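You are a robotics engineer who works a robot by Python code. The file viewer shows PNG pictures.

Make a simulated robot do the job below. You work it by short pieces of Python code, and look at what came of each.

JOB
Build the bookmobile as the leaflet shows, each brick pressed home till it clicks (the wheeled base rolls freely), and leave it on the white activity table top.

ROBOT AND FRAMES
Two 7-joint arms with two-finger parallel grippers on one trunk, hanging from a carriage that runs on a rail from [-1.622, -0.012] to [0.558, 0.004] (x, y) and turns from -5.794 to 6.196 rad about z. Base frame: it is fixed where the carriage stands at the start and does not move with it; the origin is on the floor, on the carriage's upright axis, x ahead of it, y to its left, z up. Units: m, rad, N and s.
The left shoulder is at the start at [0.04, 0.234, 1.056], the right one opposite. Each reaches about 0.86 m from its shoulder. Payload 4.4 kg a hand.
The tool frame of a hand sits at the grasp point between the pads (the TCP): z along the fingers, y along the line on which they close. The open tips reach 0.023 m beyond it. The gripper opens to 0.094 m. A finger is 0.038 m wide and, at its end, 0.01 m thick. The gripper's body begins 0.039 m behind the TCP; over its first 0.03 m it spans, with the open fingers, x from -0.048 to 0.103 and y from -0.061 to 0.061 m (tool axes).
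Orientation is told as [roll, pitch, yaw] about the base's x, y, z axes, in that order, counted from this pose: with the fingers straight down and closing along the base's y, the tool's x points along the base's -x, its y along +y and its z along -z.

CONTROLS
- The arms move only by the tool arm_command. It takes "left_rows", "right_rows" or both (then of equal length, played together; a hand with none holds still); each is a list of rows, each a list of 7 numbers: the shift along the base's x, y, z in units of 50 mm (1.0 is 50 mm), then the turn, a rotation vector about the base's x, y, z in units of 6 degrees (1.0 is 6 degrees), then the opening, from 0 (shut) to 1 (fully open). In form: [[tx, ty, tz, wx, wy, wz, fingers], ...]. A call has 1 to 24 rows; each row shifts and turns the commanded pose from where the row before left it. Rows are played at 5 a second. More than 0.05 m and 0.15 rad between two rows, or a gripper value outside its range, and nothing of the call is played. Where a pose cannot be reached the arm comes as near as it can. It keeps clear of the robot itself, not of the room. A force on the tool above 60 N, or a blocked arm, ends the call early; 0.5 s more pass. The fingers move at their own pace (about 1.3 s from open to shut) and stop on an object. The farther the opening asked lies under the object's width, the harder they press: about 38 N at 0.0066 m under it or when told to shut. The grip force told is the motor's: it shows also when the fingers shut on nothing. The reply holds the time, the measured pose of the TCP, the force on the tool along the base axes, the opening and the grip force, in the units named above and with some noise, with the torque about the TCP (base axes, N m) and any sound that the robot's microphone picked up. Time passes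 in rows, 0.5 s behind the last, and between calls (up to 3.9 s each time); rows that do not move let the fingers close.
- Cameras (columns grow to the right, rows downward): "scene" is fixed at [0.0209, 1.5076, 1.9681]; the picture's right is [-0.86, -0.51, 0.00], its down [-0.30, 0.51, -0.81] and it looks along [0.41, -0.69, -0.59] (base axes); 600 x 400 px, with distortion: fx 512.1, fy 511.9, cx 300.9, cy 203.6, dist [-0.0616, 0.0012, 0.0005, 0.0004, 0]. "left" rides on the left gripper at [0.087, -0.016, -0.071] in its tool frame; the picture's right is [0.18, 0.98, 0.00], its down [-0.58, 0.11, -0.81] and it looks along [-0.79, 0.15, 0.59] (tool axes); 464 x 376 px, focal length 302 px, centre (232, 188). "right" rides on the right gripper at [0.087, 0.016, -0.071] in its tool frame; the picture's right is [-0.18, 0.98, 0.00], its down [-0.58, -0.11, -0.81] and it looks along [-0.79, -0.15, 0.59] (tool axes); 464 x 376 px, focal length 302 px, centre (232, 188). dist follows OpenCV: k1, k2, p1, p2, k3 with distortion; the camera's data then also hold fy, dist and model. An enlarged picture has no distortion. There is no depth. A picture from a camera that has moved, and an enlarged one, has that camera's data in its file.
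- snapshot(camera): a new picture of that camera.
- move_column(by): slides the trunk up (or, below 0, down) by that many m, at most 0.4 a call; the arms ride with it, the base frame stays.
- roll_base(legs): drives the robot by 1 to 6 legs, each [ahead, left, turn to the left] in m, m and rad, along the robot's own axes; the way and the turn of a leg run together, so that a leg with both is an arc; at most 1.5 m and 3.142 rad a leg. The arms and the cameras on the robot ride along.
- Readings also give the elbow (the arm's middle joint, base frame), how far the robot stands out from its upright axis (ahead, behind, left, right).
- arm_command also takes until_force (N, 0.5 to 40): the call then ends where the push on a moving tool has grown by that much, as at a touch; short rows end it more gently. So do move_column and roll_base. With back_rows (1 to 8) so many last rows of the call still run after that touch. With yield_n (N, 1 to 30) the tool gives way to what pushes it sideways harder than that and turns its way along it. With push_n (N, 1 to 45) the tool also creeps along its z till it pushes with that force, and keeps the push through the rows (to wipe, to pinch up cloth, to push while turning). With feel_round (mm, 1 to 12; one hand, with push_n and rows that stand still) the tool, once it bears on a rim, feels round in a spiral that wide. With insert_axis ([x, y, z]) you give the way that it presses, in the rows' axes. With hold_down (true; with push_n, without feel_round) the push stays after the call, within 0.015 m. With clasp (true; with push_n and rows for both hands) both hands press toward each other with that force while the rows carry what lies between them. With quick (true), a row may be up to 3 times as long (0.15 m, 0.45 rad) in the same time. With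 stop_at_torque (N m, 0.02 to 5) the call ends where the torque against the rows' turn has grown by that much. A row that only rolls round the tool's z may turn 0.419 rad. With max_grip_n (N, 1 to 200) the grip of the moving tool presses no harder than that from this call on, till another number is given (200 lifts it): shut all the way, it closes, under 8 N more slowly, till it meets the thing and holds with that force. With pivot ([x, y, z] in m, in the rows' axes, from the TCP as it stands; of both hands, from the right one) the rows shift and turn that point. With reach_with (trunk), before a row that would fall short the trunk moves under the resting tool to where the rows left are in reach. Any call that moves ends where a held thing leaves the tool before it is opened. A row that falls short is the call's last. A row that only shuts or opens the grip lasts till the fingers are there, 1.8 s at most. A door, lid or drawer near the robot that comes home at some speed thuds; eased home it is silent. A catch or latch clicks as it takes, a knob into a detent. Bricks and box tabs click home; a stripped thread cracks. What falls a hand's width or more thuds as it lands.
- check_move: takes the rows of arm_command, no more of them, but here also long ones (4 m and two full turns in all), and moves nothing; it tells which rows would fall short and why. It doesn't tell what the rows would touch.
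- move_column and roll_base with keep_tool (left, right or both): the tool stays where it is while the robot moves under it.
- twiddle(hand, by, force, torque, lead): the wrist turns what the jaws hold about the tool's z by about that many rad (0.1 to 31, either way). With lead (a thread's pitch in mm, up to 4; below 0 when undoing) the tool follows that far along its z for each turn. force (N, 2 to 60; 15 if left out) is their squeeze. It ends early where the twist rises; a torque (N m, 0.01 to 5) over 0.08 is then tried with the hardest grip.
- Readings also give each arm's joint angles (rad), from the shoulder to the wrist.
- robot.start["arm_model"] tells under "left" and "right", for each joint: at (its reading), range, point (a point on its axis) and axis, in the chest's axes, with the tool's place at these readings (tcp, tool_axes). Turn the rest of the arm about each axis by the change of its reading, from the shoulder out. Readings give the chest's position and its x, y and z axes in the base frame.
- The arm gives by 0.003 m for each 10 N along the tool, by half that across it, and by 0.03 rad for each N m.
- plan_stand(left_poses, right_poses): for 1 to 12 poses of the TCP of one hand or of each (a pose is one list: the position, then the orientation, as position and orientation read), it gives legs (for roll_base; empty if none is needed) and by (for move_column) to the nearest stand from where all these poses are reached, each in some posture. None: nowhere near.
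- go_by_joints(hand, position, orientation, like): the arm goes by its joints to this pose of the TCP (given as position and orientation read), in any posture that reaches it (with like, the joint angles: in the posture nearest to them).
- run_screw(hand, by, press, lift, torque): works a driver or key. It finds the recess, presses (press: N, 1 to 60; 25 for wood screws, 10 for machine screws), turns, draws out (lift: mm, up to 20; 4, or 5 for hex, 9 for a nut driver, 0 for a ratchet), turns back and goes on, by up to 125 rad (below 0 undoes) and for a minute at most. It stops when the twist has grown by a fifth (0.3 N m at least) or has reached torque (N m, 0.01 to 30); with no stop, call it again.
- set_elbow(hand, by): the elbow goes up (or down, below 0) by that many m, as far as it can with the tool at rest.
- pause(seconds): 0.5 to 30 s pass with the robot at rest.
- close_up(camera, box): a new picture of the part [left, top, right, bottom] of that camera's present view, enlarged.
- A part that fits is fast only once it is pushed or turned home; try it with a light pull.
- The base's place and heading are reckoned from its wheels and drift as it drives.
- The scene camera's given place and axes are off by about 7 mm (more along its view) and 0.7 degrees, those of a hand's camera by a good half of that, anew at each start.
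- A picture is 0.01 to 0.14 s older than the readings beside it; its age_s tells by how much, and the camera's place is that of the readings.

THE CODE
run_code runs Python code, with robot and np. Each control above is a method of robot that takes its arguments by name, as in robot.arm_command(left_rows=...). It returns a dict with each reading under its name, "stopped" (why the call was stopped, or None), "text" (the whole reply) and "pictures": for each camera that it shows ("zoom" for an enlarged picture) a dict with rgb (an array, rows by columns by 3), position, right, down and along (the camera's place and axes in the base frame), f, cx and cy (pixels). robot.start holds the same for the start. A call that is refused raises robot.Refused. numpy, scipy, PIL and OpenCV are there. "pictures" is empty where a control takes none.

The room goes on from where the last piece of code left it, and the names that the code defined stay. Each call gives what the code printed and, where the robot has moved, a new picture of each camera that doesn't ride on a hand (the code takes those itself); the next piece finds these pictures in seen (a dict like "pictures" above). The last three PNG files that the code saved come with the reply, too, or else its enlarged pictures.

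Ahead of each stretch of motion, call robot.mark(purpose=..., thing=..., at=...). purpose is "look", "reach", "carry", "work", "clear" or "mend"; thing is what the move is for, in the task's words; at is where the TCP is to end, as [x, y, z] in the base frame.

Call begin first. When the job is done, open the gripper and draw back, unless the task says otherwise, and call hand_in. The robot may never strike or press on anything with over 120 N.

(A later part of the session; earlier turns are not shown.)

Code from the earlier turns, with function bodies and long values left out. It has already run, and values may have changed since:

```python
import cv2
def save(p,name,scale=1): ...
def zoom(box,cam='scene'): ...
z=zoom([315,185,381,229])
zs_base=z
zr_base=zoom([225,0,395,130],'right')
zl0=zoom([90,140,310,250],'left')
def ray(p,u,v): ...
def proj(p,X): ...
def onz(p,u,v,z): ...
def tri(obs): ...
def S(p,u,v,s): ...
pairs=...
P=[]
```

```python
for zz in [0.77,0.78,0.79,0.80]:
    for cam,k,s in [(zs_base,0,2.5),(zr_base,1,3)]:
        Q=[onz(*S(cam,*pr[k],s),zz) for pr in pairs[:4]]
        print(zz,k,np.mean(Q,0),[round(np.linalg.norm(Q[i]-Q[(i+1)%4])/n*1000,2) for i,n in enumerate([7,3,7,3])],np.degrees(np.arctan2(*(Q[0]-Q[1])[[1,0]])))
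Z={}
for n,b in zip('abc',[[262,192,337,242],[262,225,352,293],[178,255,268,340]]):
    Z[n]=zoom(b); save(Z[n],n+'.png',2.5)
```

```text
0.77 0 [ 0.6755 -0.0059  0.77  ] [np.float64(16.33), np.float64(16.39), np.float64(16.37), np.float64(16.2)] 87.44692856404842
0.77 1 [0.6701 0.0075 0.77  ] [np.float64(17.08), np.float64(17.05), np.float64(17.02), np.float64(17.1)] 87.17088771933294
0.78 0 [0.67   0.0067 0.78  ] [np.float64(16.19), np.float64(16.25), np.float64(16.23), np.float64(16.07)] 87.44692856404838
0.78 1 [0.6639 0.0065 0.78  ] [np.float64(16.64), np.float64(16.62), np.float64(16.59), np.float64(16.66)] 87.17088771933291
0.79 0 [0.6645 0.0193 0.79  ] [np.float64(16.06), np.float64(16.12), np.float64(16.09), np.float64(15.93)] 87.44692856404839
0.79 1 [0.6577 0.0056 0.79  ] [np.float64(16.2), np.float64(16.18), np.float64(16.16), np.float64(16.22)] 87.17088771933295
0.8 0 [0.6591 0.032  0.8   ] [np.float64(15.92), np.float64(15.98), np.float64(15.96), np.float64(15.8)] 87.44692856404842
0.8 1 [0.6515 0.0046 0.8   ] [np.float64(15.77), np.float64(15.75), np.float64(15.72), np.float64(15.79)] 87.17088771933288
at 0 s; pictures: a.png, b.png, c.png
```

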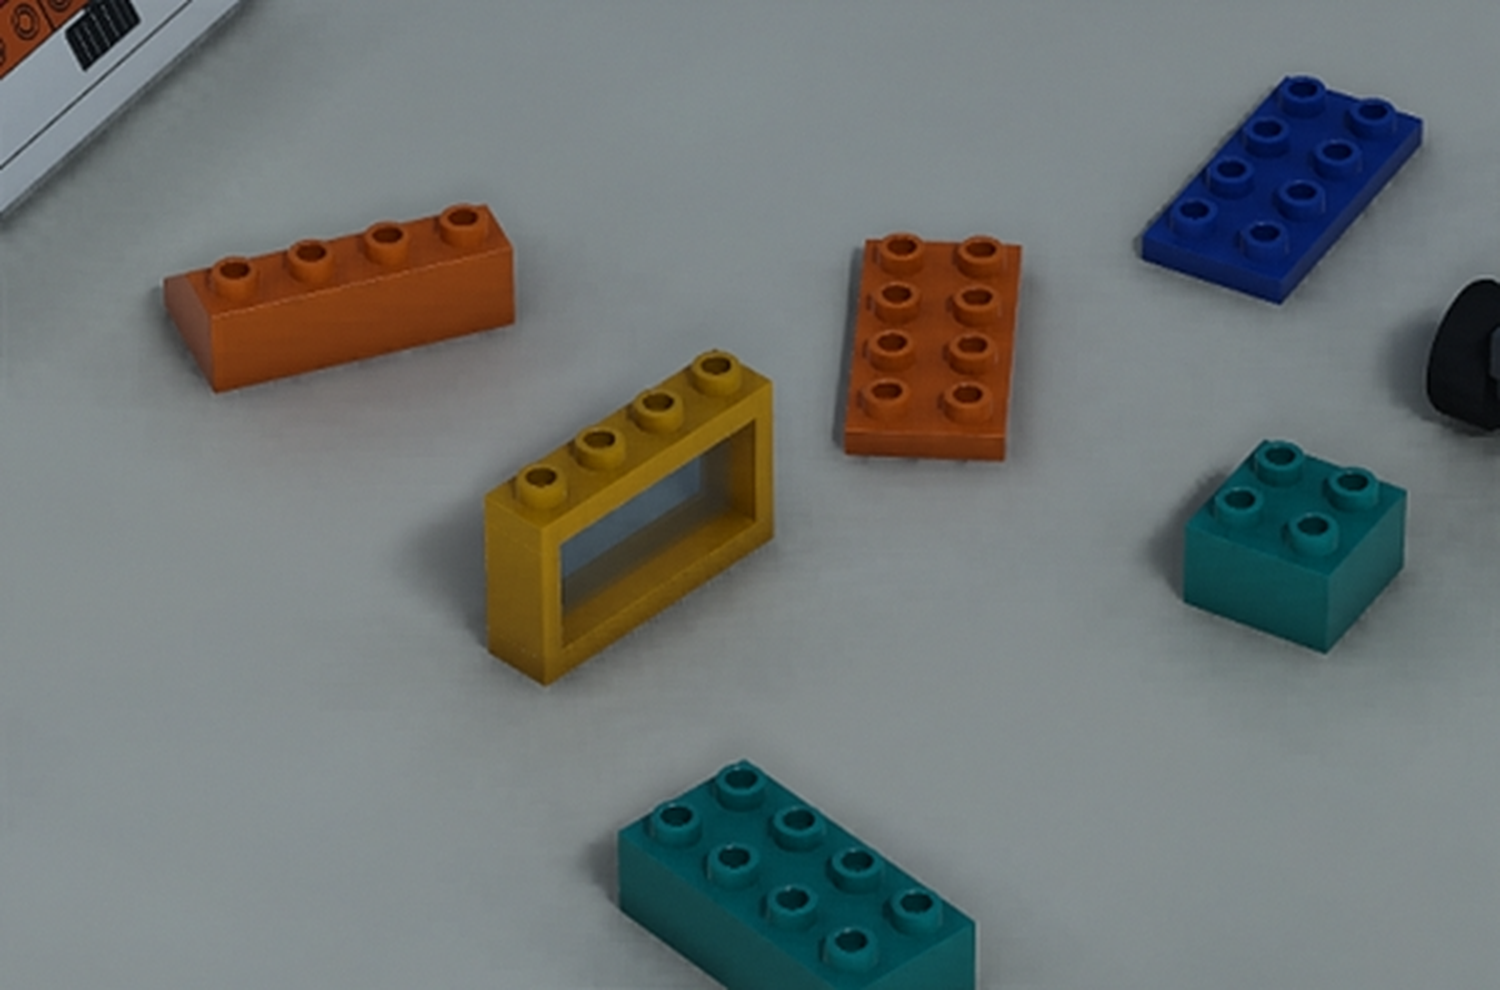

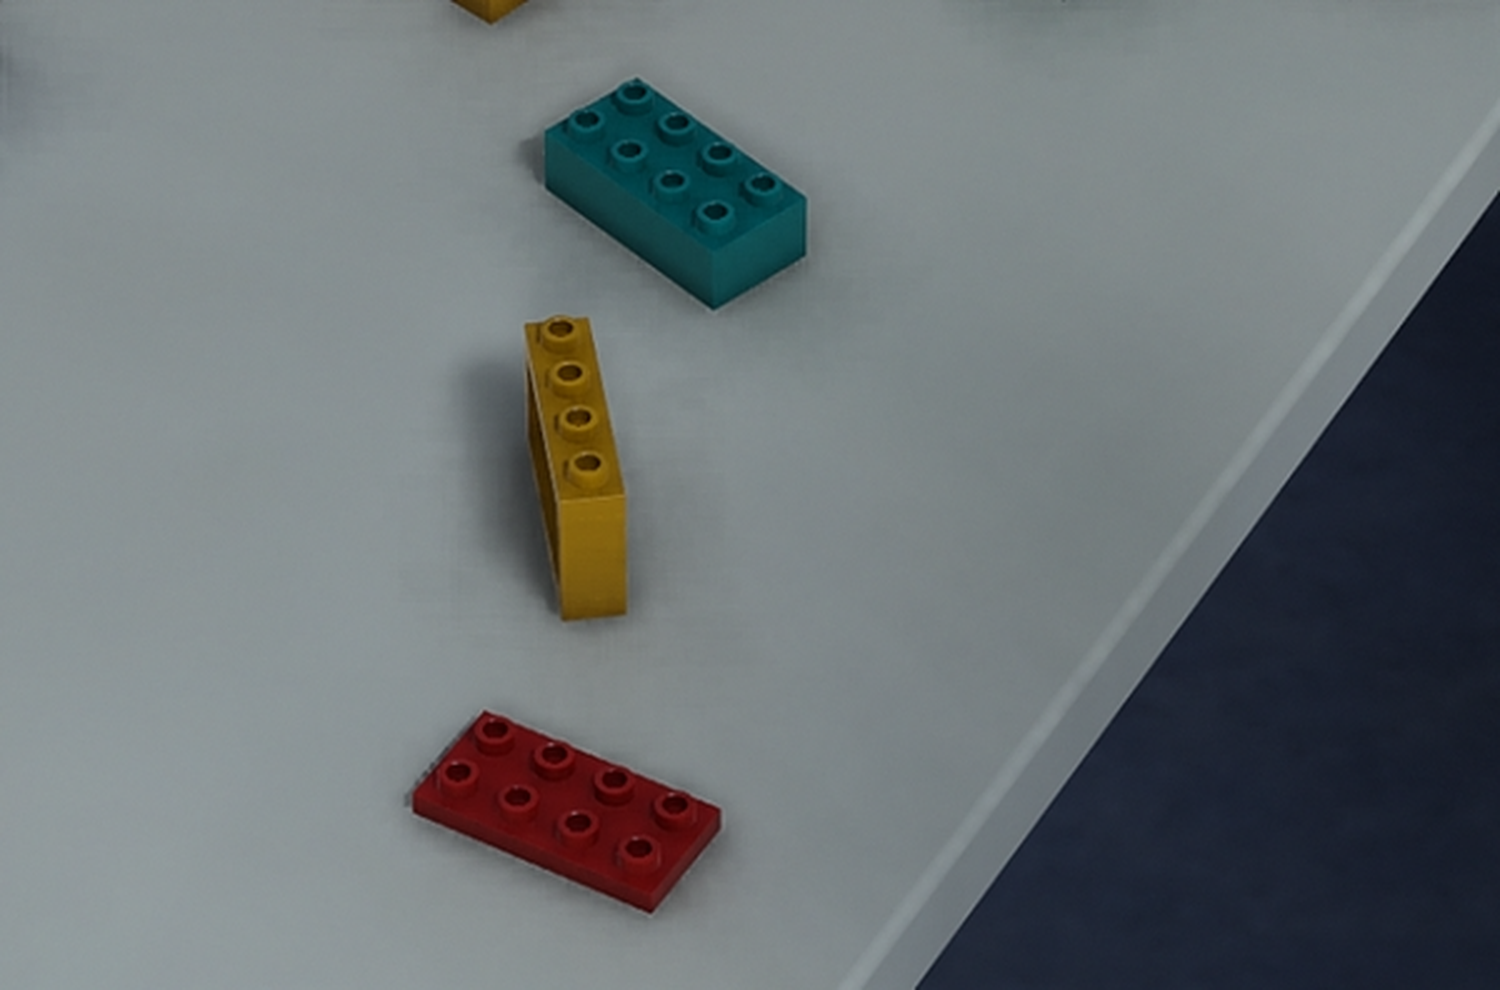

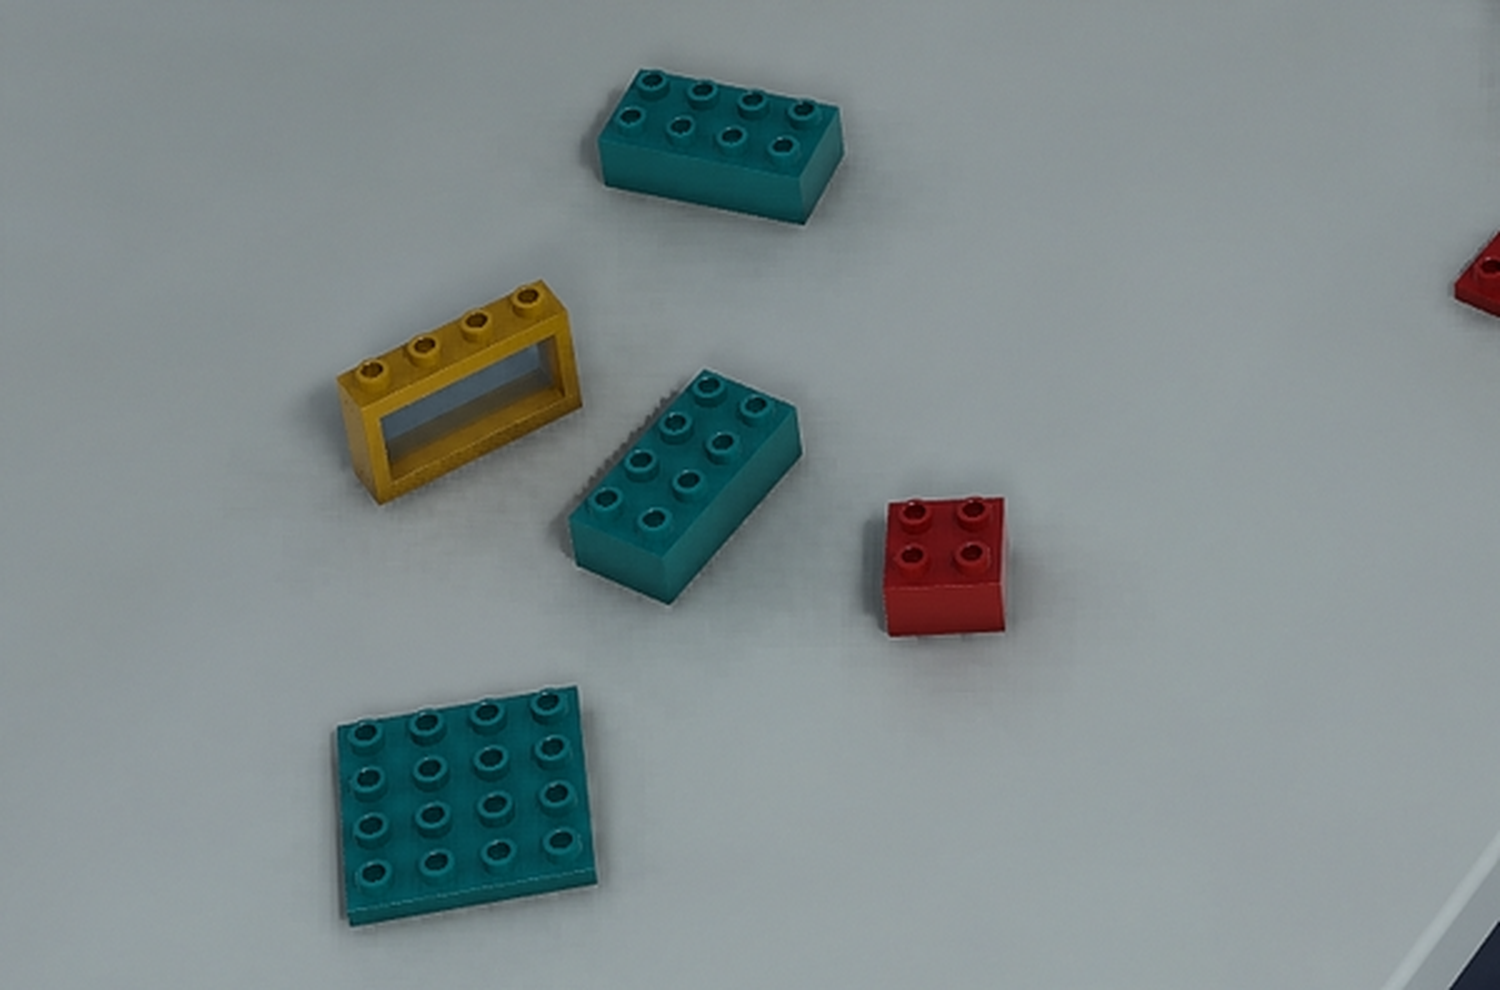

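```python
import os
for i in range(4):
    r=robot.snapshot(camera='left'); p=r['pictures']['left']; print(r.keys() if i==0 else '',p['position'],p['along'],p['right'])
print(r['text'])
r=robot.close_up(camera='left',box=[100,0,364,214]); print(r.keys(), r['text'],{k:v for k,v in r['pictures']['zoom'].items() if k!='rgb'})
print(os.cpu_count())
```

```text
dict_keys(['stopped', 'text', 'taken', 'pictures']) [0.1662 0.5439 1.1235] [ 0.7929  0.1492 -0.5908] [-0.1849  0.9828 -0.    ]
 [0.1662 0.5439 1.1235] [ 0.7929  0.1492 -0.5908] [-0.1849  0.9828 -0.    ]
 [0.1662 0.5439 1.1235] [ 0.7929  0.1492 -0.5908] [-0.1849  0.9828 -0.    ]
 [0.1662 0.5439 1.1235] [ 0.7929  0.1492 -0.5908] [-0.1849  0.9828 -0.    ]
taken
dict_keys(['stopped', 'text', '1.76 times; it has an f, cx and cy of its own', 'pictures']) 1.76 times; it has an f, cx and cy of its own {'position': array([0.1662, 0.5439, 1.1235]), 'right': array([-0.1849,  0.9828, -0.    ]), 'down': array([0.5806, 0.1092, 0.8069]), 'along': array([ 0.7929,  0.1492, -0.5908]), 'f': 531.1, 'cx': 232.0, 'cy': 330.3, 'age_s': 0.042}
2
at 0 s; pictures: 023_zoom.png
```

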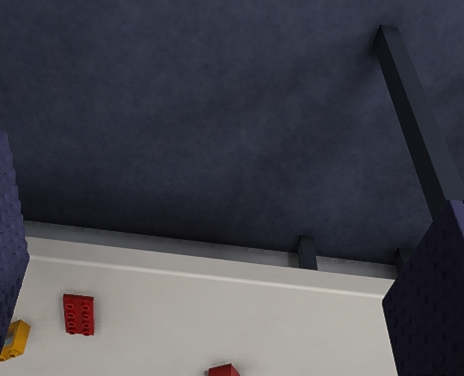

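```python
src=r'''
import numpy as np, cv2
from scipy.spatial.transform import Rotation as Rot
from scipy.ndimage import map_coordinates, gaussian_filter
from scipy.optimize import least_squares
PITCH=0.016
DIM=dict(ro=0.0047,ri=0.0030,sh=0.0045,gap=0.0001)
def Tm(R=np.eye(3),t=(0,0,0)):
    T=np.eye(4);T[:3,:3]=R;T[:3,3]=t;return T
def Rz(a): return Rot.from_rotvec([0,0,a]).as_matrix()
def Txy(x,y,z,a): return Tm(Rz(a),(x,y,z))
def inv(T): return np.linalg.inv(T)
def ap(T,X): return np.asarray(X)@T[:3,:3].T+T[:3,3]
def dT(v): return Tm(Rot.from_rotvec(v[3:6]).as_matrix(),v[:3])
def vec(T): return np.r_[T[:3,3],Rot.from_matrix(T[:3,:3]).as_rotvec()]
def show(T):
    e=Rot.from_matrix(T[:3,:3]).as_euler('xyz',degrees=True)
    return 'mm[%.2f %.2f %.2f] deg[%.2f %.2f %.2f]'%(*(T[:3,3]*1000),*e)
def camT(p):
    R=np.c_[p['right'],p['down'],p['along']];U,_,V=np.linalg.svd(R);return Tm(U@V,p['position'])
class Part:
    # origin: middle of the bottom face; x along nx studs
    def __init__(s,nx,ny,h,kind='brick'):
        s.nx,s.ny,s.h,s.kind=nx,ny,h,kind; s.build()
    def build(s):
        a=s.nx*PITCH/2-DIM['gap'];b=s.ny*PITCH/2-DIM['gap'];h=s.h;s.a,s.b=a,b
        st=[((i-(s.nx-1)/2)*PITCH,(j-(s.ny-1)/2)*PITCH) for i in range(s.nx) for j in range(s.ny)]
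        pl=[(1,0,0,a),(-1,0,0,a),(0,1,0,b),(0,-1,0,b),(0,0,1,h),(0,0,-1,0)]
        if s.kind=='slope':   # falls toward +y
            st=[q for q in st if q[1]<0]; l=getattr(s,'lip',0.005)
            n=np.array([0,h-l,b]);n/=np.linalg.norm(n);pl.append((*n,n[2]*h))
            prof=[(-b,0),(b,0),(b,l),(0,h),(-b,h)]
        else: prof=[(-b,0),(b,0),(b,h),(-b,h)]
        s.studs=np.array(st);s.pl=np.array(pl,float)
        seg=[]
        for i,q in enumerate(prof):
            q2=prof[(i+1)%len(prof)]
            seg.append(((-a,*q),(a,*q)))
            for x in(-a,a): seg.append(((x,*q),(x,*q2)))
        X=[];D=[];K=[]
        for p0,p1 in seg:
            p0=np.array(p0);p1=np.array(p1);L=np.linalg.norm(p1-p0);n=max(2,int(L/0.0012))
            for t in np.linspace(0.001/L,1-0.001/L,n): X.append(p0+t*(p1-p0));D.append((p1-p0)/L);K.append(0)
        for (x,y) in st:
            for k,r,n in((1,DIM['ro'],20),(2,DIM['ri'],16)):
                for t in np.arange(n)*2*np.pi/n:
                    X.append((x+r*np.cos(t),y+r*np.sin(t),h+DIM['sh']));D.append((-np.sin(t),np.cos(t),0));K.append(k)
        s.X=np.array(X);s.D=np.array(D);s.K=np.array(K)
    def hides(s,c,X,studs=True,eps=0.0003):
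        d=c-X;L=np.linalg.norm(d,axis=1);d=d/L[:,None]
        num=(s.pl[:,3]-2e-5)[None]-X@s.pl[:,:3].T;den=d@s.pl[:,:3].T
        den=np.where(abs(den)<1e-12,1e-12,den);t=num/den
        t1=np.where(den>0,t,np.inf).min(1);t0=np.where(den<0,t,-np.inf).max(1)
        hid=np.minimum(t1,L)>np.maximum(t0,0)+1e-5
        if studs and len(s.studs):
            dz=np.where(abs(d[:,2])<1e-9,1e-9,d[:,2])
            ta=(s.h-X[:,2])/dz;tb=(s.h+DIM['sh']-5e-5-X[:,2])/dz
            lo=np.maximum(np.minimum(ta,tb),0);hi=np.maximum(ta,tb);ok=hi>lo
            q=s.studs[None]-X[:,None,:2];dd=d[:,None,:2]
            tt=np.clip((q*dd).sum(2)/np.maximum((dd*dd).sum(2),1e-12),lo[:,None],np.maximum(hi,lo)[:,None])
            hid|=ok&(np.linalg.norm(q-tt[...,None]*dd,axis=2).min(1)<DIM['ro']+eps)
        return hid
class Box(Part):
    def __init__(s,lo,hi):
        s.pl=np.array([(1,0,0,hi[0]),(-1,0,0,-lo[0]),(0,1,0,hi[1]),(0,-1,0,-lo[1]),(0,0,1,hi[2]),(0,0,-1,-lo[2])],float);s.studs=[]
def pj(p,Xc): return np.c_[p['cx']-0.5+p['f']*Xc[:,0]/Xc[:,2],p['cy']-0.5+p['f']*Xc[:,1]/Xc[:,2]]
def prep(p,sig=0.7):
    key='_im%.2f'%sig
    if key not in p:
        im=np.sqrt(p['rgb'].astype(np.float32)+4)*16
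        p[key]=cv2.GaussianBlur(im,(0,0),sig)
    return p[key]
def samp(im,uv):
    sh=uv.shape[:-1];m=uv.reshape(-1,2)
    return np.stack([map_coordinates(im[...,c],[m[:,1],m[:,0]],order=1,mode='nearest') for c in range(im.shape[2])],-1).reshape(*sh,-1)
def visible(p,model,T,occ=(),mask=None,margin=3):
    # model: list of (part,T in model); T: model in camera; occ: list of (part,T in camera)
    X=np.vstack([ap(Tp,q.X) for q,Tp in model]);D=np.vstack([q.D@Tp[:3,:3].T for q,Tp in model]);K=np.concatenate([q.K for q,Tp in model])
    Xc=ap(T,X);uv=pj(p,Xc);H,W=p['rgb'].shape[:2]
    ok=(Xc[:,2]>0.01)&(uv[:,0]>margin)&(uv[:,0]<W-1-margin)&(uv[:,1]>margin)&(uv[:,1]<H-1-margin)
    X,D,K,Xc,uv=X[ok],D[ok],K[ok],Xc[ok],uv[ok]
    ok=np.ones(len(X),bool)
    if len(X)==0: return X,D,K
    for q,Tq in [(q,T@Tp) for q,Tp in model]+list(occ):
        Ti=inv(Tq);ok&=~q.hides(Ti[:3,3],ap(Ti,Xc))
    if mask is not None: ok&=~mask[uv[:,1].round().astype(int),uv[:,0].round().astype(int)]
    return X[ok],D[ok],K[ok]
def normals(p,T,X,D):
    uv=pj(p,ap(T,X));t=pj(p,ap(T,X+1e-5*D))-uv;t/=np.linalg.norm(t,axis=1)[:,None]+1e-12
    return uv,np.c_[-t[:,1],t[:,0]]
def match(p,T,X,D,rng,thr=2.0):
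    uv,n=normals(p,T,X,D);s=np.arange(-rng-0.75,rng+0.76,0.25)
    v=samp(prep(p),uv[:,None]+s[None,:,None]*n[:,None])
    g=np.linalg.norm(v[:,4:]-v[:,:-4],axis=2);s=s[2:-2]
    pk=np.zeros_like(g,bool);pk[:,1:-1]=(g[:,1:-1]>=g[:,:-2])&(g[:,1:-1]>g[:,2:])
    sc=np.where(pk,np.sqrt(g)*np.exp(-0.5*(s/(rng*0.9))**2)[None],0);i=np.clip(sc.argmax(1),1,len(s)-2);r=np.arange(len(i))
    a,b,c=g[r,i-1],g[r,i],g[r,i+1];off=s[i]+0.25*np.clip(0.5*(a-c)/np.minimum(a-2*b+c,-1e-6),-1,1)
    w=np.where((sc.max(1)>0)&(b>thr),np.minimum(b/12,1),0)
    return uv+off[:,None]*n,n,w
def coarse(p,Tc,model,T,occ=(),rx=0.012,ra=3,step=0.0007,da=1.0,mask=None):
    # search in the model's own x,y,yaw. Tc: camera in frame; T: model in frame
    Ci=inv(Tc);X,D,K=visible(p,model,Ci@T,[(q,Ci@t) for q,t in occ],mask)
    if len(X)>700: i=np.random.RandomState(0).choice(len(X),700,False);X,D=X[i],D[i]
    pxm=p['f']/(Ci@T)[2,3];im=prep(p,max(0.7,round(pxm*step*0.5,1)))
    gx=cv2.Sobel(im,cv2.CV_32F,1,0)/8;gy=cv2.Sobel(im,cv2.CV_32F,0,1)/8
    J=np.dstack([(gx*gx).sum(2),(gx*gy).sum(2),(gy*gy).sum(2)]);m=J[...,0]+J[...,2]
    F=np.dstack([J[...,0]-J[...,2],2*J[...,1]])/(m+1e-6)[...,None]*(np.sqrt(m)/(np.sqrt(m)+4))[...,None]
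    H,W=m.shape;F[0]=F[-1]=0;F[:,0]=F[:,-1]=0;best=(-1e9,None);g=np.arange(-rx,rx+1e-9,step);G=np.array([(x,y,0) for x in g for y in g])
    for a in np.radians(np.arange(-ra,ra+1e-6,da)):
        T2=Ci@T@Txy(0,0,0,a);uv,n=normals(p,T2,X,D);n2=np.c_[n[:,0]**2-n[:,1]**2,2*n[:,0]*n[:,1]]
        Xc=ap(T2,X)[None]+(G@T2[:3,:3].T)[:,None];uv=pj(p,Xc.reshape(-1,3)).round().astype(int)
        f=F[np.clip(uv[:,1],0,H-1),np.clip(uv[:,0],0,W-1)].reshape(len(G),-1,2);sc=(f*n2[None]).sum(2).mean(1);k=sc.argmax()
        if sc[k]>best[0]: best=(sc[k],T@Txy(0,0,0,a)@Txy(*G[k],0))
    return best[1],best[0]
def fit(views,model,T,occ=(),dof=(0,1,2,3,4,5),rngs=(0.0009,0.0006,0.0004,0.0003),kw=(1,1,1)):
    # views: list of (picture, camera pose in frame)
    dof=list(dof)
    for rg in rngs:
        M=[]
        for p,Tc in views:
            Ci=inv(Tc);X,D,K=visible(p,model,Ci@T,[(q,Ci@t) for q,t in occ],p.get('mask'))
            if len(X)<5: continue
            pxm=p['f']/ap(Ci@T,X)[:,2].mean()
            m,n,w=match(p,Ci@T,X,D,max(1.25,round(rg*pxm*4)/4));w=w*np.array(kw)[K];k=w>0
            M.append((p,Ci,X[k],m[k],n[k],w[k],K[k],len(X)))
        def res(x,wt=True):
            v=np.zeros(6);v[dof]=x*1e-3;v[3:]*=20;T2=T@dT(v)
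            return np.concatenate([((pj(p,ap(Ci@T2,X))-m)*n).sum(1)*(w if wt else 1) for p,Ci,X,m,n,w,K,_ in M])
        o=least_squares(res,np.zeros(len(dof)),loss='cauchy',f_scale=max(0.35,rg*pxm*0.25))
        r=res(o.x,False);v=np.zeros(6);v[dof]=o.x*1e-3;v[3:]*=20;T=T@dT(v)
    return T,dict(n=len(r),of=sum(m[-1] for m in M),med=round(float(np.median(abs(r))),3),M=M)
def overlay(p,Tc,items,occ=(),s=3,gain=1.0):
    im=cv2.resize(np.clip(255*(p['rgb']/255.)**(1/gain),0,255).astype(np.uint8),None,fx=s,fy=s,interpolation=cv2.INTER_CUBIC);Ci=inv(Tc)
    for j,(model,T) in enumerate(items):
        oc=[(q,Ci@t) for q,t in occ]+[(q,Ci@T2@Tp) for k,(m2,T2) in enumerate(items) if k!=j for q,Tp in m2]
        X,D,K=visible(p,model,Ci@T,oc,p.get('mask'))
        if len(X)==0: continue
        for u,v in (pj(p,ap(Ci@T,X))+0.5)*s-0.5: cv2.circle(im,(int(u*16),int(v*16)),16,[(255,255,0),(255,0,255),(0,255,0)][j%3],-1,cv2.LINE_AA,4)
    return im
'''
open('vis.py','w').write(src); exec(src)
deck=Part(8,4,0.0096)
mbase=[(deck,Txy(0,0,-0.0096,0))]   # origin: middle of deck top
Tb=Txy(0.6548,0.005,0.7948-0.0045,np.radians(87.2))
Tb1,sc=coarse(zr_base,camT(zr_base),mbase,Tb,rx=0.004);print(show(Tb1),sc)
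Tb1,inf=fit([(zr_base,camT(zr_base))],mbase,Tb1,kw=(0,1,1));print(show(Tb1),inf['n'],inf['of'],inf['med'])
save(overlay(zr_base,camT(zr_base),[(mbase,Tb1)],gain=1.5),'a.png')
Tb2,sc=coarse(zs_base,camT(zs_base),mbase,Txy(0.662,0.0255,0.7948-0.0045,np.radians(87.4)),rx=0.004);print(show(Tb2),sc)
Tb2,inf=fit([(zs_base,camT(zs_base))],mbase,Tb2,kw=(0,1,1));print(show(Tb2),inf['n'],inf['of'],inf['med'])
save(overlay(zs_base,camT(zs_base),[(mbase,Tb2)],gain=1.5,s=2.5),'b.png')
```

```text
mm[655.31 5.18 790.30] deg[0.00 0.00 87.20] 0.704274089165681
mm[654.83 5.38 790.74] deg[0.05 -0.06 86.99] 1150 1576 0.204
mm[661.78 25.01 790.30] deg[0.00 0.00 87.40] 0.6623674661984916
mm[663.95 20.47 786.39] deg[0.17 0.14 87.39] 1133 1623 0.304
at 0 s; pictures: a.png, b.png
```

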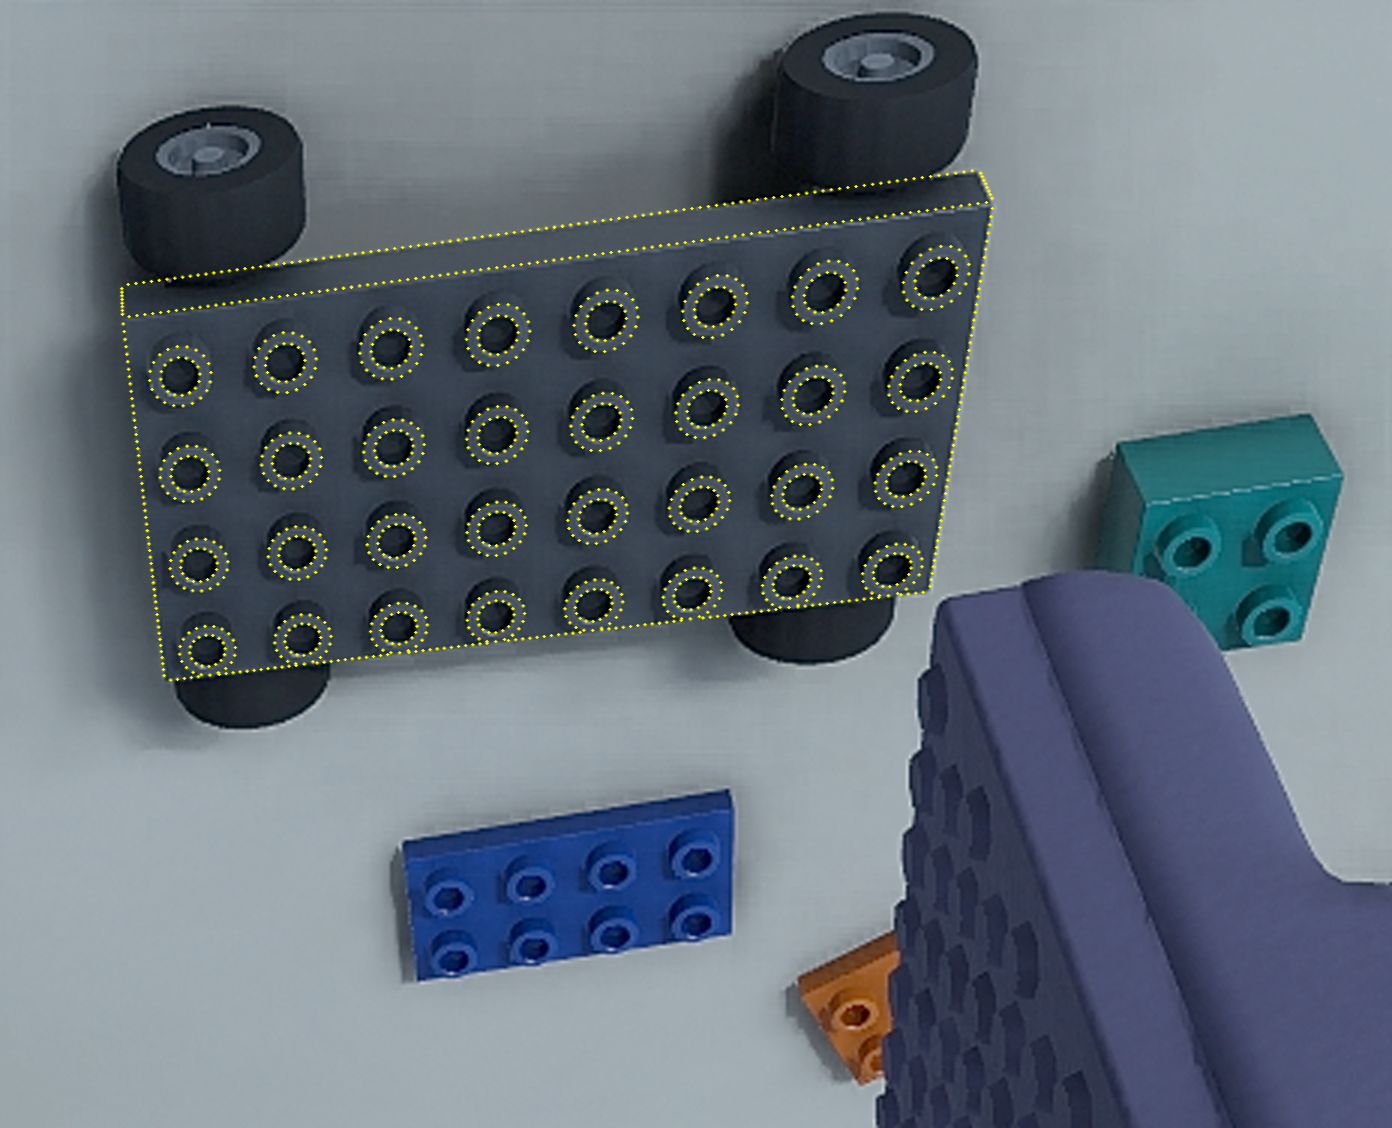

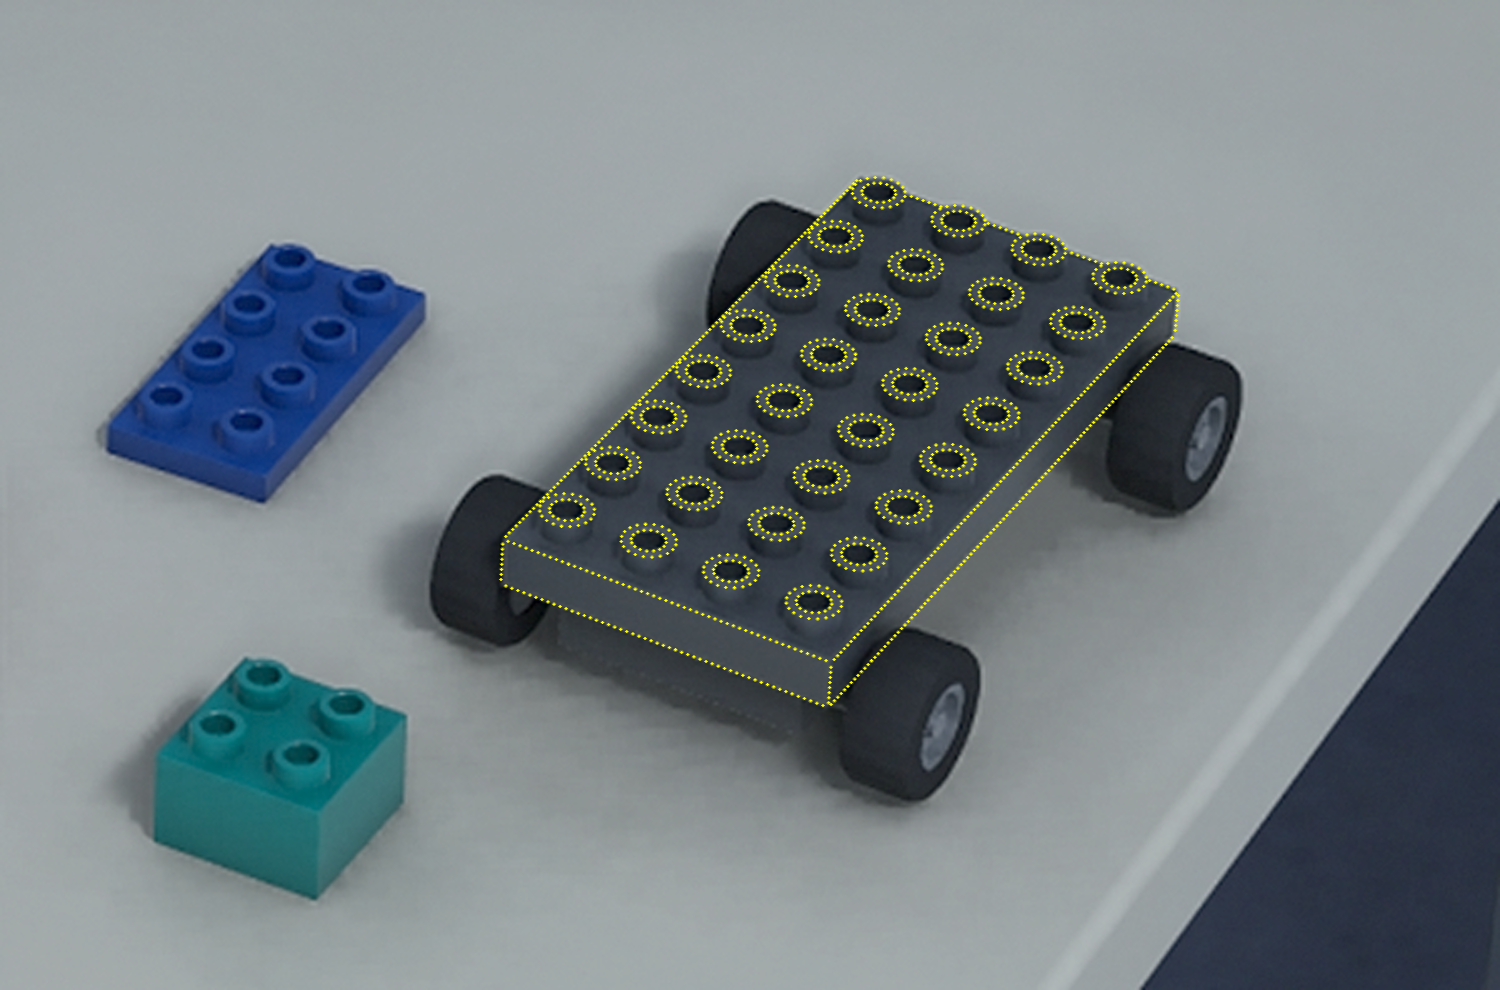

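```python
B24=Part(4,2,0.0192);B22=Part(2,2,0.0192);WIN=Part(4,1,0.0384);P24=Part(4,2,0.0064);P44=Part(4,4,0.0064);SL=Part(4,2,0.0192,'slope')
I4=np.eye(4)
Z['d']=zoom([225,212,273,244]);
ZT=0.7545
# name: part, picture, two studs (first and last in part.studs order)
init={'tealA':(B24,'b',(585,120),(763,183)),'tealB':(B24,'c',(631,117),(804,109)),'tealC':(B24,'c',(654,518),(709,385)),
'winA':(WIN,'a',(540,477),(716,366)),'winB':(WIN,'b',(588,464),(560,328)),'winC':(WIN,'c',(371,370),(528,296)),
'slope':(SL,'a',(234,271),(463,217)),'oplate':(P24,'a',(967,395),(902,246)),'rplate':(P24,'b',(458,773),(675,804)),
'tplate':(P44,'c',(373,873),(548,702)),'red':(B22,'c',(911,556),(974,510)),'teal22':(B22,'a',(1238,499),(1354,482)),'bplate':(P24,'a',(1264,233),(1303,90))}
PART={};TS={}
for n,(q,k,a,b) in init.items():
    A=onz(*S(Z[k],*a,2.5),ZT+q.h+0.0045);B=onz(*S(Z[k],*b,2.5),ZT+q.h+0.0045)
    d=q.studs[-1]-q.studs[0];ang=np.arctan2(*(B-A)[[1,0]])-np.arctan2(d[1],d[0])
    c=(A+B)/2-Rz(ang)@np.r_[(q.studs[-1]+q.studs[0])/2,0]
    PART[n]=q;TS[n]=Txy(c[0],c[1],ZT,ang)
PART['blue']=B22;c=onz(robot.start['pictures']['scene'],249.5,228,ZT+0.012);TS['blue']=Txy(c[0],c[1],ZT,0.1)
SC=robot.start['pictures']['scene']
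def zoom_on(cam,full,X,half):
    uv=proj(full,X)[0];H,W=full['rgb'].shape[:2];w=half*full['f']/((X-full['position'])@full['along']);h=w*H/W
    return zoom([float(uv[0]-w),float(uv[1]-h),float(uv[0]+w),float(uv[1]+h)],cam)
tiles=[];ZS={}
for n,q in PART.items():
    p=zoom_on('scene',SC,TS[n][:3,3]+[0,0,q.h/2],0.085);ZS[n]=p;m=[(q,I4)]
    T,sc=coarse(p,camT(p),m,TS[n],rx=0.005,ra=20 if n=='blue' else 3)
    T,inf=fit([(p,camT(p))],m,T,dof=(0,1,5));TS[n]=T
    print(n,show(T),round(sc,2),inf['n'],inf['of'],inf['med'])
    tiles.append(overlay(p,camT(p),[(m,T)],gain=1.5,s=1.2)[70:410,180:540])
while len(tiles)<16: tiles.append(tiles[0]*0)
save(np.vstack([np.hstack(tiles[i:i+4]) for i in range(0,16,4)]),'a.png')
```

```text
tealA mm[739.90 279.75 754.50] deg[0.00 0.00 162.51] 0.62 373 545 0.381
tealB mm[900.72 553.57 754.50] deg[0.00 0.00 -164.88] 0.61 387 549 0.406
tealC mm[825.63 666.02 754.50] deg[0.00 0.00 -87.42] 0.64 388 564 0.349
winA mm[821.96 202.86 754.50] deg[0.00 0.00 -102.74] 0.63 264 412 0.206
winB mm[703.41 388.56 754.50] deg[0.00 0.00 -51.80] 0.68 351 430 0.49
winC mm[895.29 676.77 754.50] deg[0.00 0.00 -112.61] 0.65 319 414 0.374
slope mm[919.34 155.36 754.50] deg[0.00 0.00 -127.94] 0.6 265 378 0.487
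oplate mm[808.40 108.98 754.50] deg[0.00 0.00 -63.34] 0.65 433 525 0.468
rplate mm[654.81 473.46 754.50] deg[0.00 0.00 -180.00] 0.63 378 520 0.414
tplate mm[809.67 780.56 754.50] deg[0.00 0.00 -136.80] 0.67 765 887 0.378
red mm[746.23 653.80 754.50] deg[0.00 0.00 -146.33] 0.63 286 336 0.381
teal22 mm[713.07 136.14 754.50] deg[0.00 0.00 179.96] 0.65 241 334 0.469
bplate mm[773.83 26.35 754.50] deg[0.00 0.00 -88.59] 0.66 429 525 0.496
blue mm[937.97 327.71 754.50] deg[0.00 0.00 10.18] 0.62 254 334 0.536
at 0 s; pictures: a.png
```

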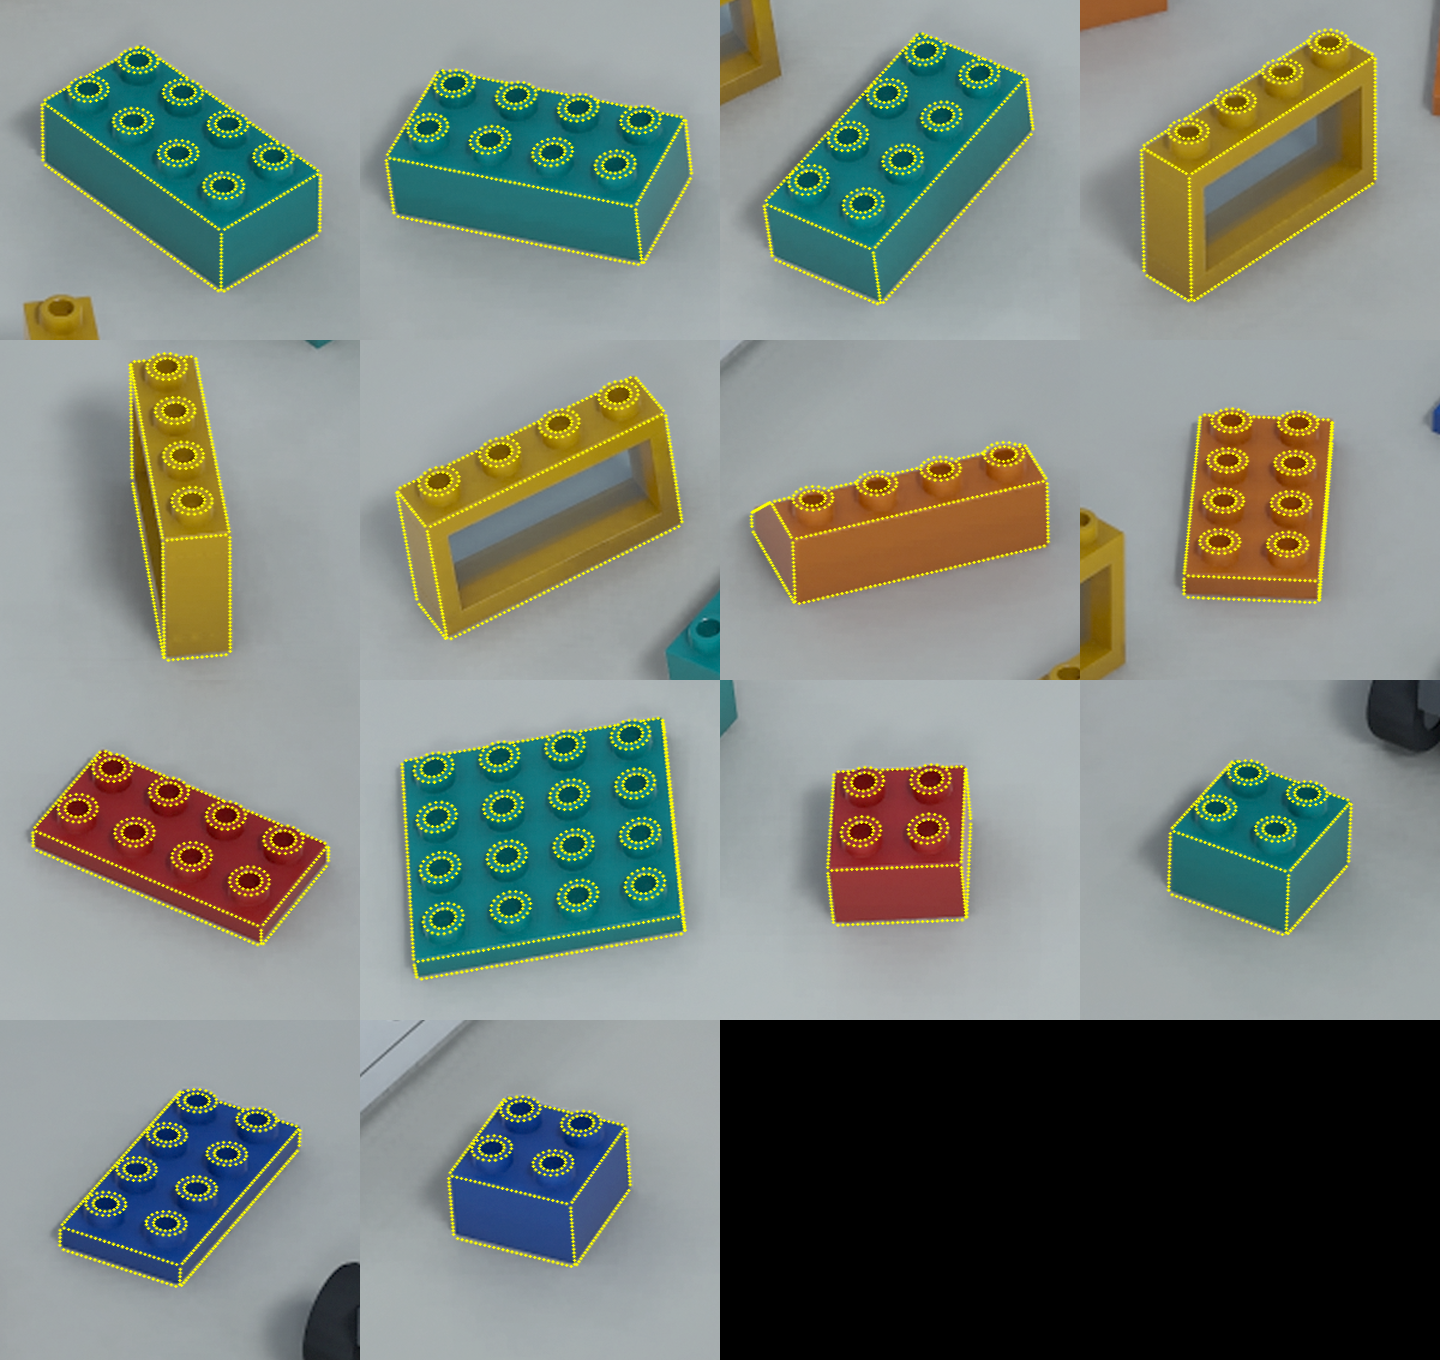

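```python
zl=zoom([160,120,290,255])
cor=[(132,163),(347,19),(446,208),(257,376)]
BL=onz(zl,*cor[3],ZT+0.003);BR=onz(zl,*cor[2],ZT+0.003);print('leaflet bottom',BL,BR)
ex=(BR-BL)/np.linalg.norm(BR-BL)
d=ray(zl,*cor[0]);TL=zl['position']+d*((BL-zl['position'])@ex)/(d@ex)
d=ray(zl,*cor[1]);TR=zl['position']+d*((BR-zl['position'])@ex)/(d@ex);print('top',TL,TR)
def panel(u0,u1,v0,v1,N=700):
    U,V=np.meshgrid(np.linspace(u0,u1,N),np.linspace(v0,v1,int(N*(v1-v0)*np.linalg.norm(TL-BL)/((u1-u0)*np.linalg.norm(BR-BL)))))
    X=(TL*(1-U[...,None])+TR*U[...,None])*(1-V[...,None])+(BL*(1-U[...,None])+BR*U[...,None])*V[...,None]
    p=zoom_on('scene',SC,X.reshape(-1,3).mean(0),0.11);uv=proj(p,X.reshape(-1,3)).reshape(*U.shape,2).astype(np.float32)-0.5
    im=cv2.remap(p['rgb'],uv[...,0],uv[...,1],cv2.INTER_CUBIC);return np.clip(im*1.5,0,255).astype(np.uint8)
ps=[panel(0.02+0.24*i,0.26+0.24*i,0.40,0.70) for i in range(4)]
h=min(p.shape[0] for p in ps);ps=[p[:h] for p in ps]
save(np.vstack([np.hstack(ps[:2]),np.hstack(ps[2:])]),'a.png')
# wheels: both cameras expressed in the base's own frame
def inframe(p,T):
    C=inv(T)@camT(p);q=dict(p);q.update(position=C[:3,3],right=C[:3,0],down=C[:3,1],along=C[:3,2]);return q
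a=inframe(zs_base,Tb2);b=inframe(zr_base,Tb1)
print('hub',tri([S(a,943,726,2.5),S(b,878,59,3)]),tri([S(a,1207,439,2.5),S(b,208,151,3)]))
print('blue stud',tri([S(a,244,423,2.5),S(b,694,860,3)]),'teal stud',tri([S(a,299,754,2.5),S(b,1288,536,3)]))
for c in [(407,167),(279,132),(42,321),(240,398)]: print('table',onz(SC,*c,ZT))
```

```text
leaflet bottom [0.9985 0.4872 0.7575] [0.9942 0.0678 0.7575]
top [1.1492 0.4856 1.0177] [1.1457 0.0663 1.0157]
hub (array([ 0.0489,  0.0462, -0.0172]), [np.float64(0.00011852211732551863), np.float64(0.00011852211732557263)]) (array([-0.0491,  0.0464, -0.0174]), [np.float64(8.184998012286389e-05), np.float64(8.184998012285825e-05)])
blue stud (array([ 0.0335, -0.101 , -0.0218]), [np.float64(0.00013686613420684418), np.float64(0.00013686613420685646)]) teal stud (array([ 0.1244, -0.036 , -0.0089]), [np.float64(0.0004113773199305145), np.float64(0.00041137731993042725)])
table [ 0.591  -0.3898  0.7545]
table [ 1.2547 -0.3742  0.7545]
table [1.2376 1.0213 0.7545]
table [0.5553 0.9188 0.7545]
at 0 s; pictures: a.png
```

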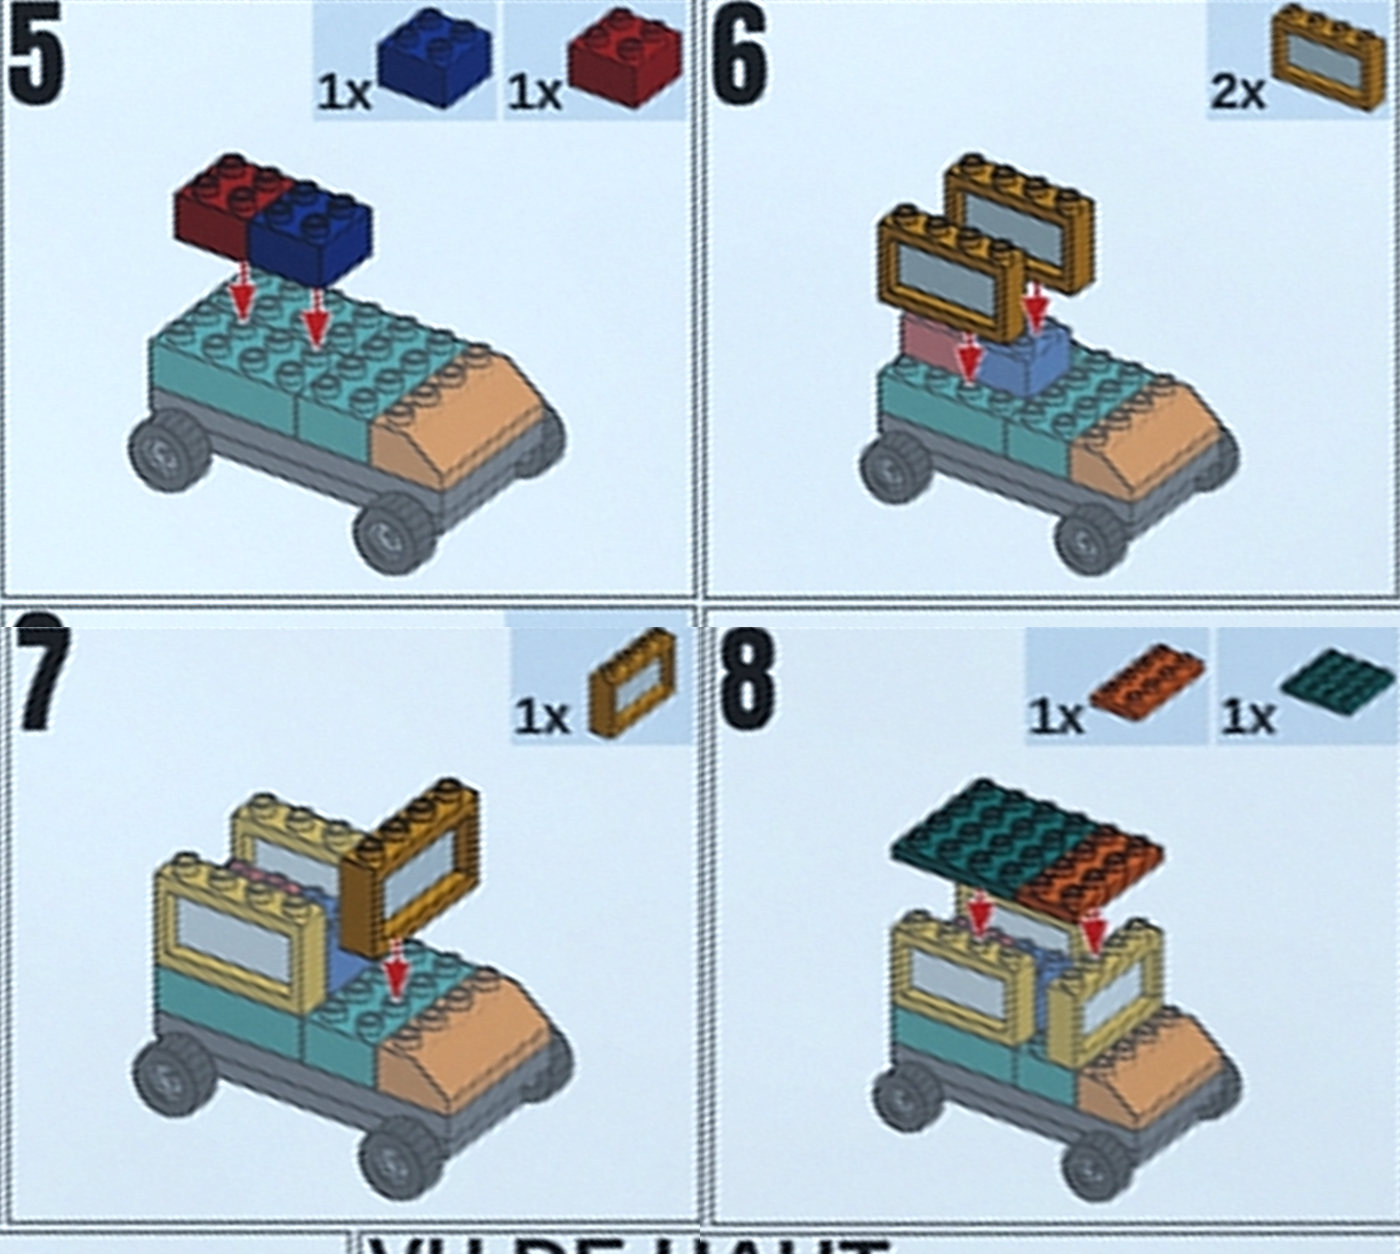

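```python
off=np.array([-0.008,-0.013,0])
psi=dict(tealA=-17.5,tealB=-75,tealC=2.6,slope=-38,red=-56.3,blue=-79.8,winA=-12.7,winC=-22.6,winB=-141.8,tplate=-46.8,oplate=-153.3,rplate=0)
def pose(n,z): return [*(TS[n][:2,3]+off[:2]),z,0,0,np.radians(psi[n])]
L=[pose(n,0.783) for n in ['tealB','tealC','slope','winC','winB','tplate','oplate']]+[pose('tplate',0.9),[0.655,0.04,0.82,0,0,-1.62],[0.63,0.04,0.86,0,0,-0.05],[0.655,-0.045,0.82,0,0,-1.62],[0.655,0.04,0.93,0,0,-1.62]]
L=[[float(v) for v in l] for l in L]
print(robot.plan_stand(left_poses=L)['text'])
AM=robot.start['arm_model']
def fk(side,q):
    m=AM[side];T=np.eye(4);pts=[]
    for i in range(7):
        a=np.array(m['axis'][i]);a/=np.linalg.norm(a);p=np.array(m['point'][i]);pts.append(ap(T,p))
        R=Rot.from_rotvec(a*(q[i]-m['at'][i])).as_matrix();T=T@Tm(R,p-R@p)
    return T@Tm(np.array(m['tool_axes']).T,m['tcp']),np.array(pts)
for q4 in [0.035,0.2,0.4,0.6,0.8,1,2.2,2.4,2.513]:
    q=list(AM['left']['at']);q[3]=q4;T,p=fk('left',q);print(q4,np.linalg.norm(p[5]-p[1]))
for cx,h in [(0.3,0),(0.33,0),(0.36,0),(0.3,-0.3),(0.33,-0.3),(0.3,-0.5)]:
    sh=np.array([cx,0,1.056])+Rz(h)@[0.04,0.234,0]
    print(cx,h,np.array([np.linalg.norm(np.array(l[:3])+[0,0,0.162]-sh) for l in L]))
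save(zoom([370,20,600,330]),'a.png',2)
```

```text
legs: [[0.3704, 0.0028, 0.0]]
by: -0.1
0.035 0.7008916268557313
0.2 0.702670141167381
0.4 0.6984499726055782
0.6 0.6872856809094093
0.8 0.6692905396030119
1 0.6446473784586305
2.2 0.37577842723201316
2.4 0.3152541556284109
2.513 0.27978132841716286
0.3 0 [0.6417 0.645  0.5892 0.7047 0.3983 0.7142 0.4933 0.7056 0.3773 0.3506 0.4272 0.3717]
0.33 0 [0.6161 0.6231 0.5601 0.6816 0.3718 0.6952 0.4654 0.6863 0.3526 0.3262 0.4056 0.3466]
0.36 0 [0.5908 0.6019 0.5312 0.6591 0.3459 0.677  0.4378 0.6679 0.3288 0.3028 0.3852 0.3224]
0.3 -0.3 [0.5967 0.6127 0.5207 0.6686 0.3495 0.6905 0.4245 0.6815 0.3103 0.2832 0.3643 0.3035]
0.33 -0.3 [0.5725 0.593  0.4917 0.6474 0.3252 0.6738 0.3969 0.6646 0.2869 0.2603 0.3446 0.2796]
0.3 -0.5 [0.5799 0.6061 0.4791 0.6588 0.3313 0.6899 0.381  0.6809 0.2646 0.2364 0.3195 0.2565]
at 0 s; pictures: scene, a.png
```

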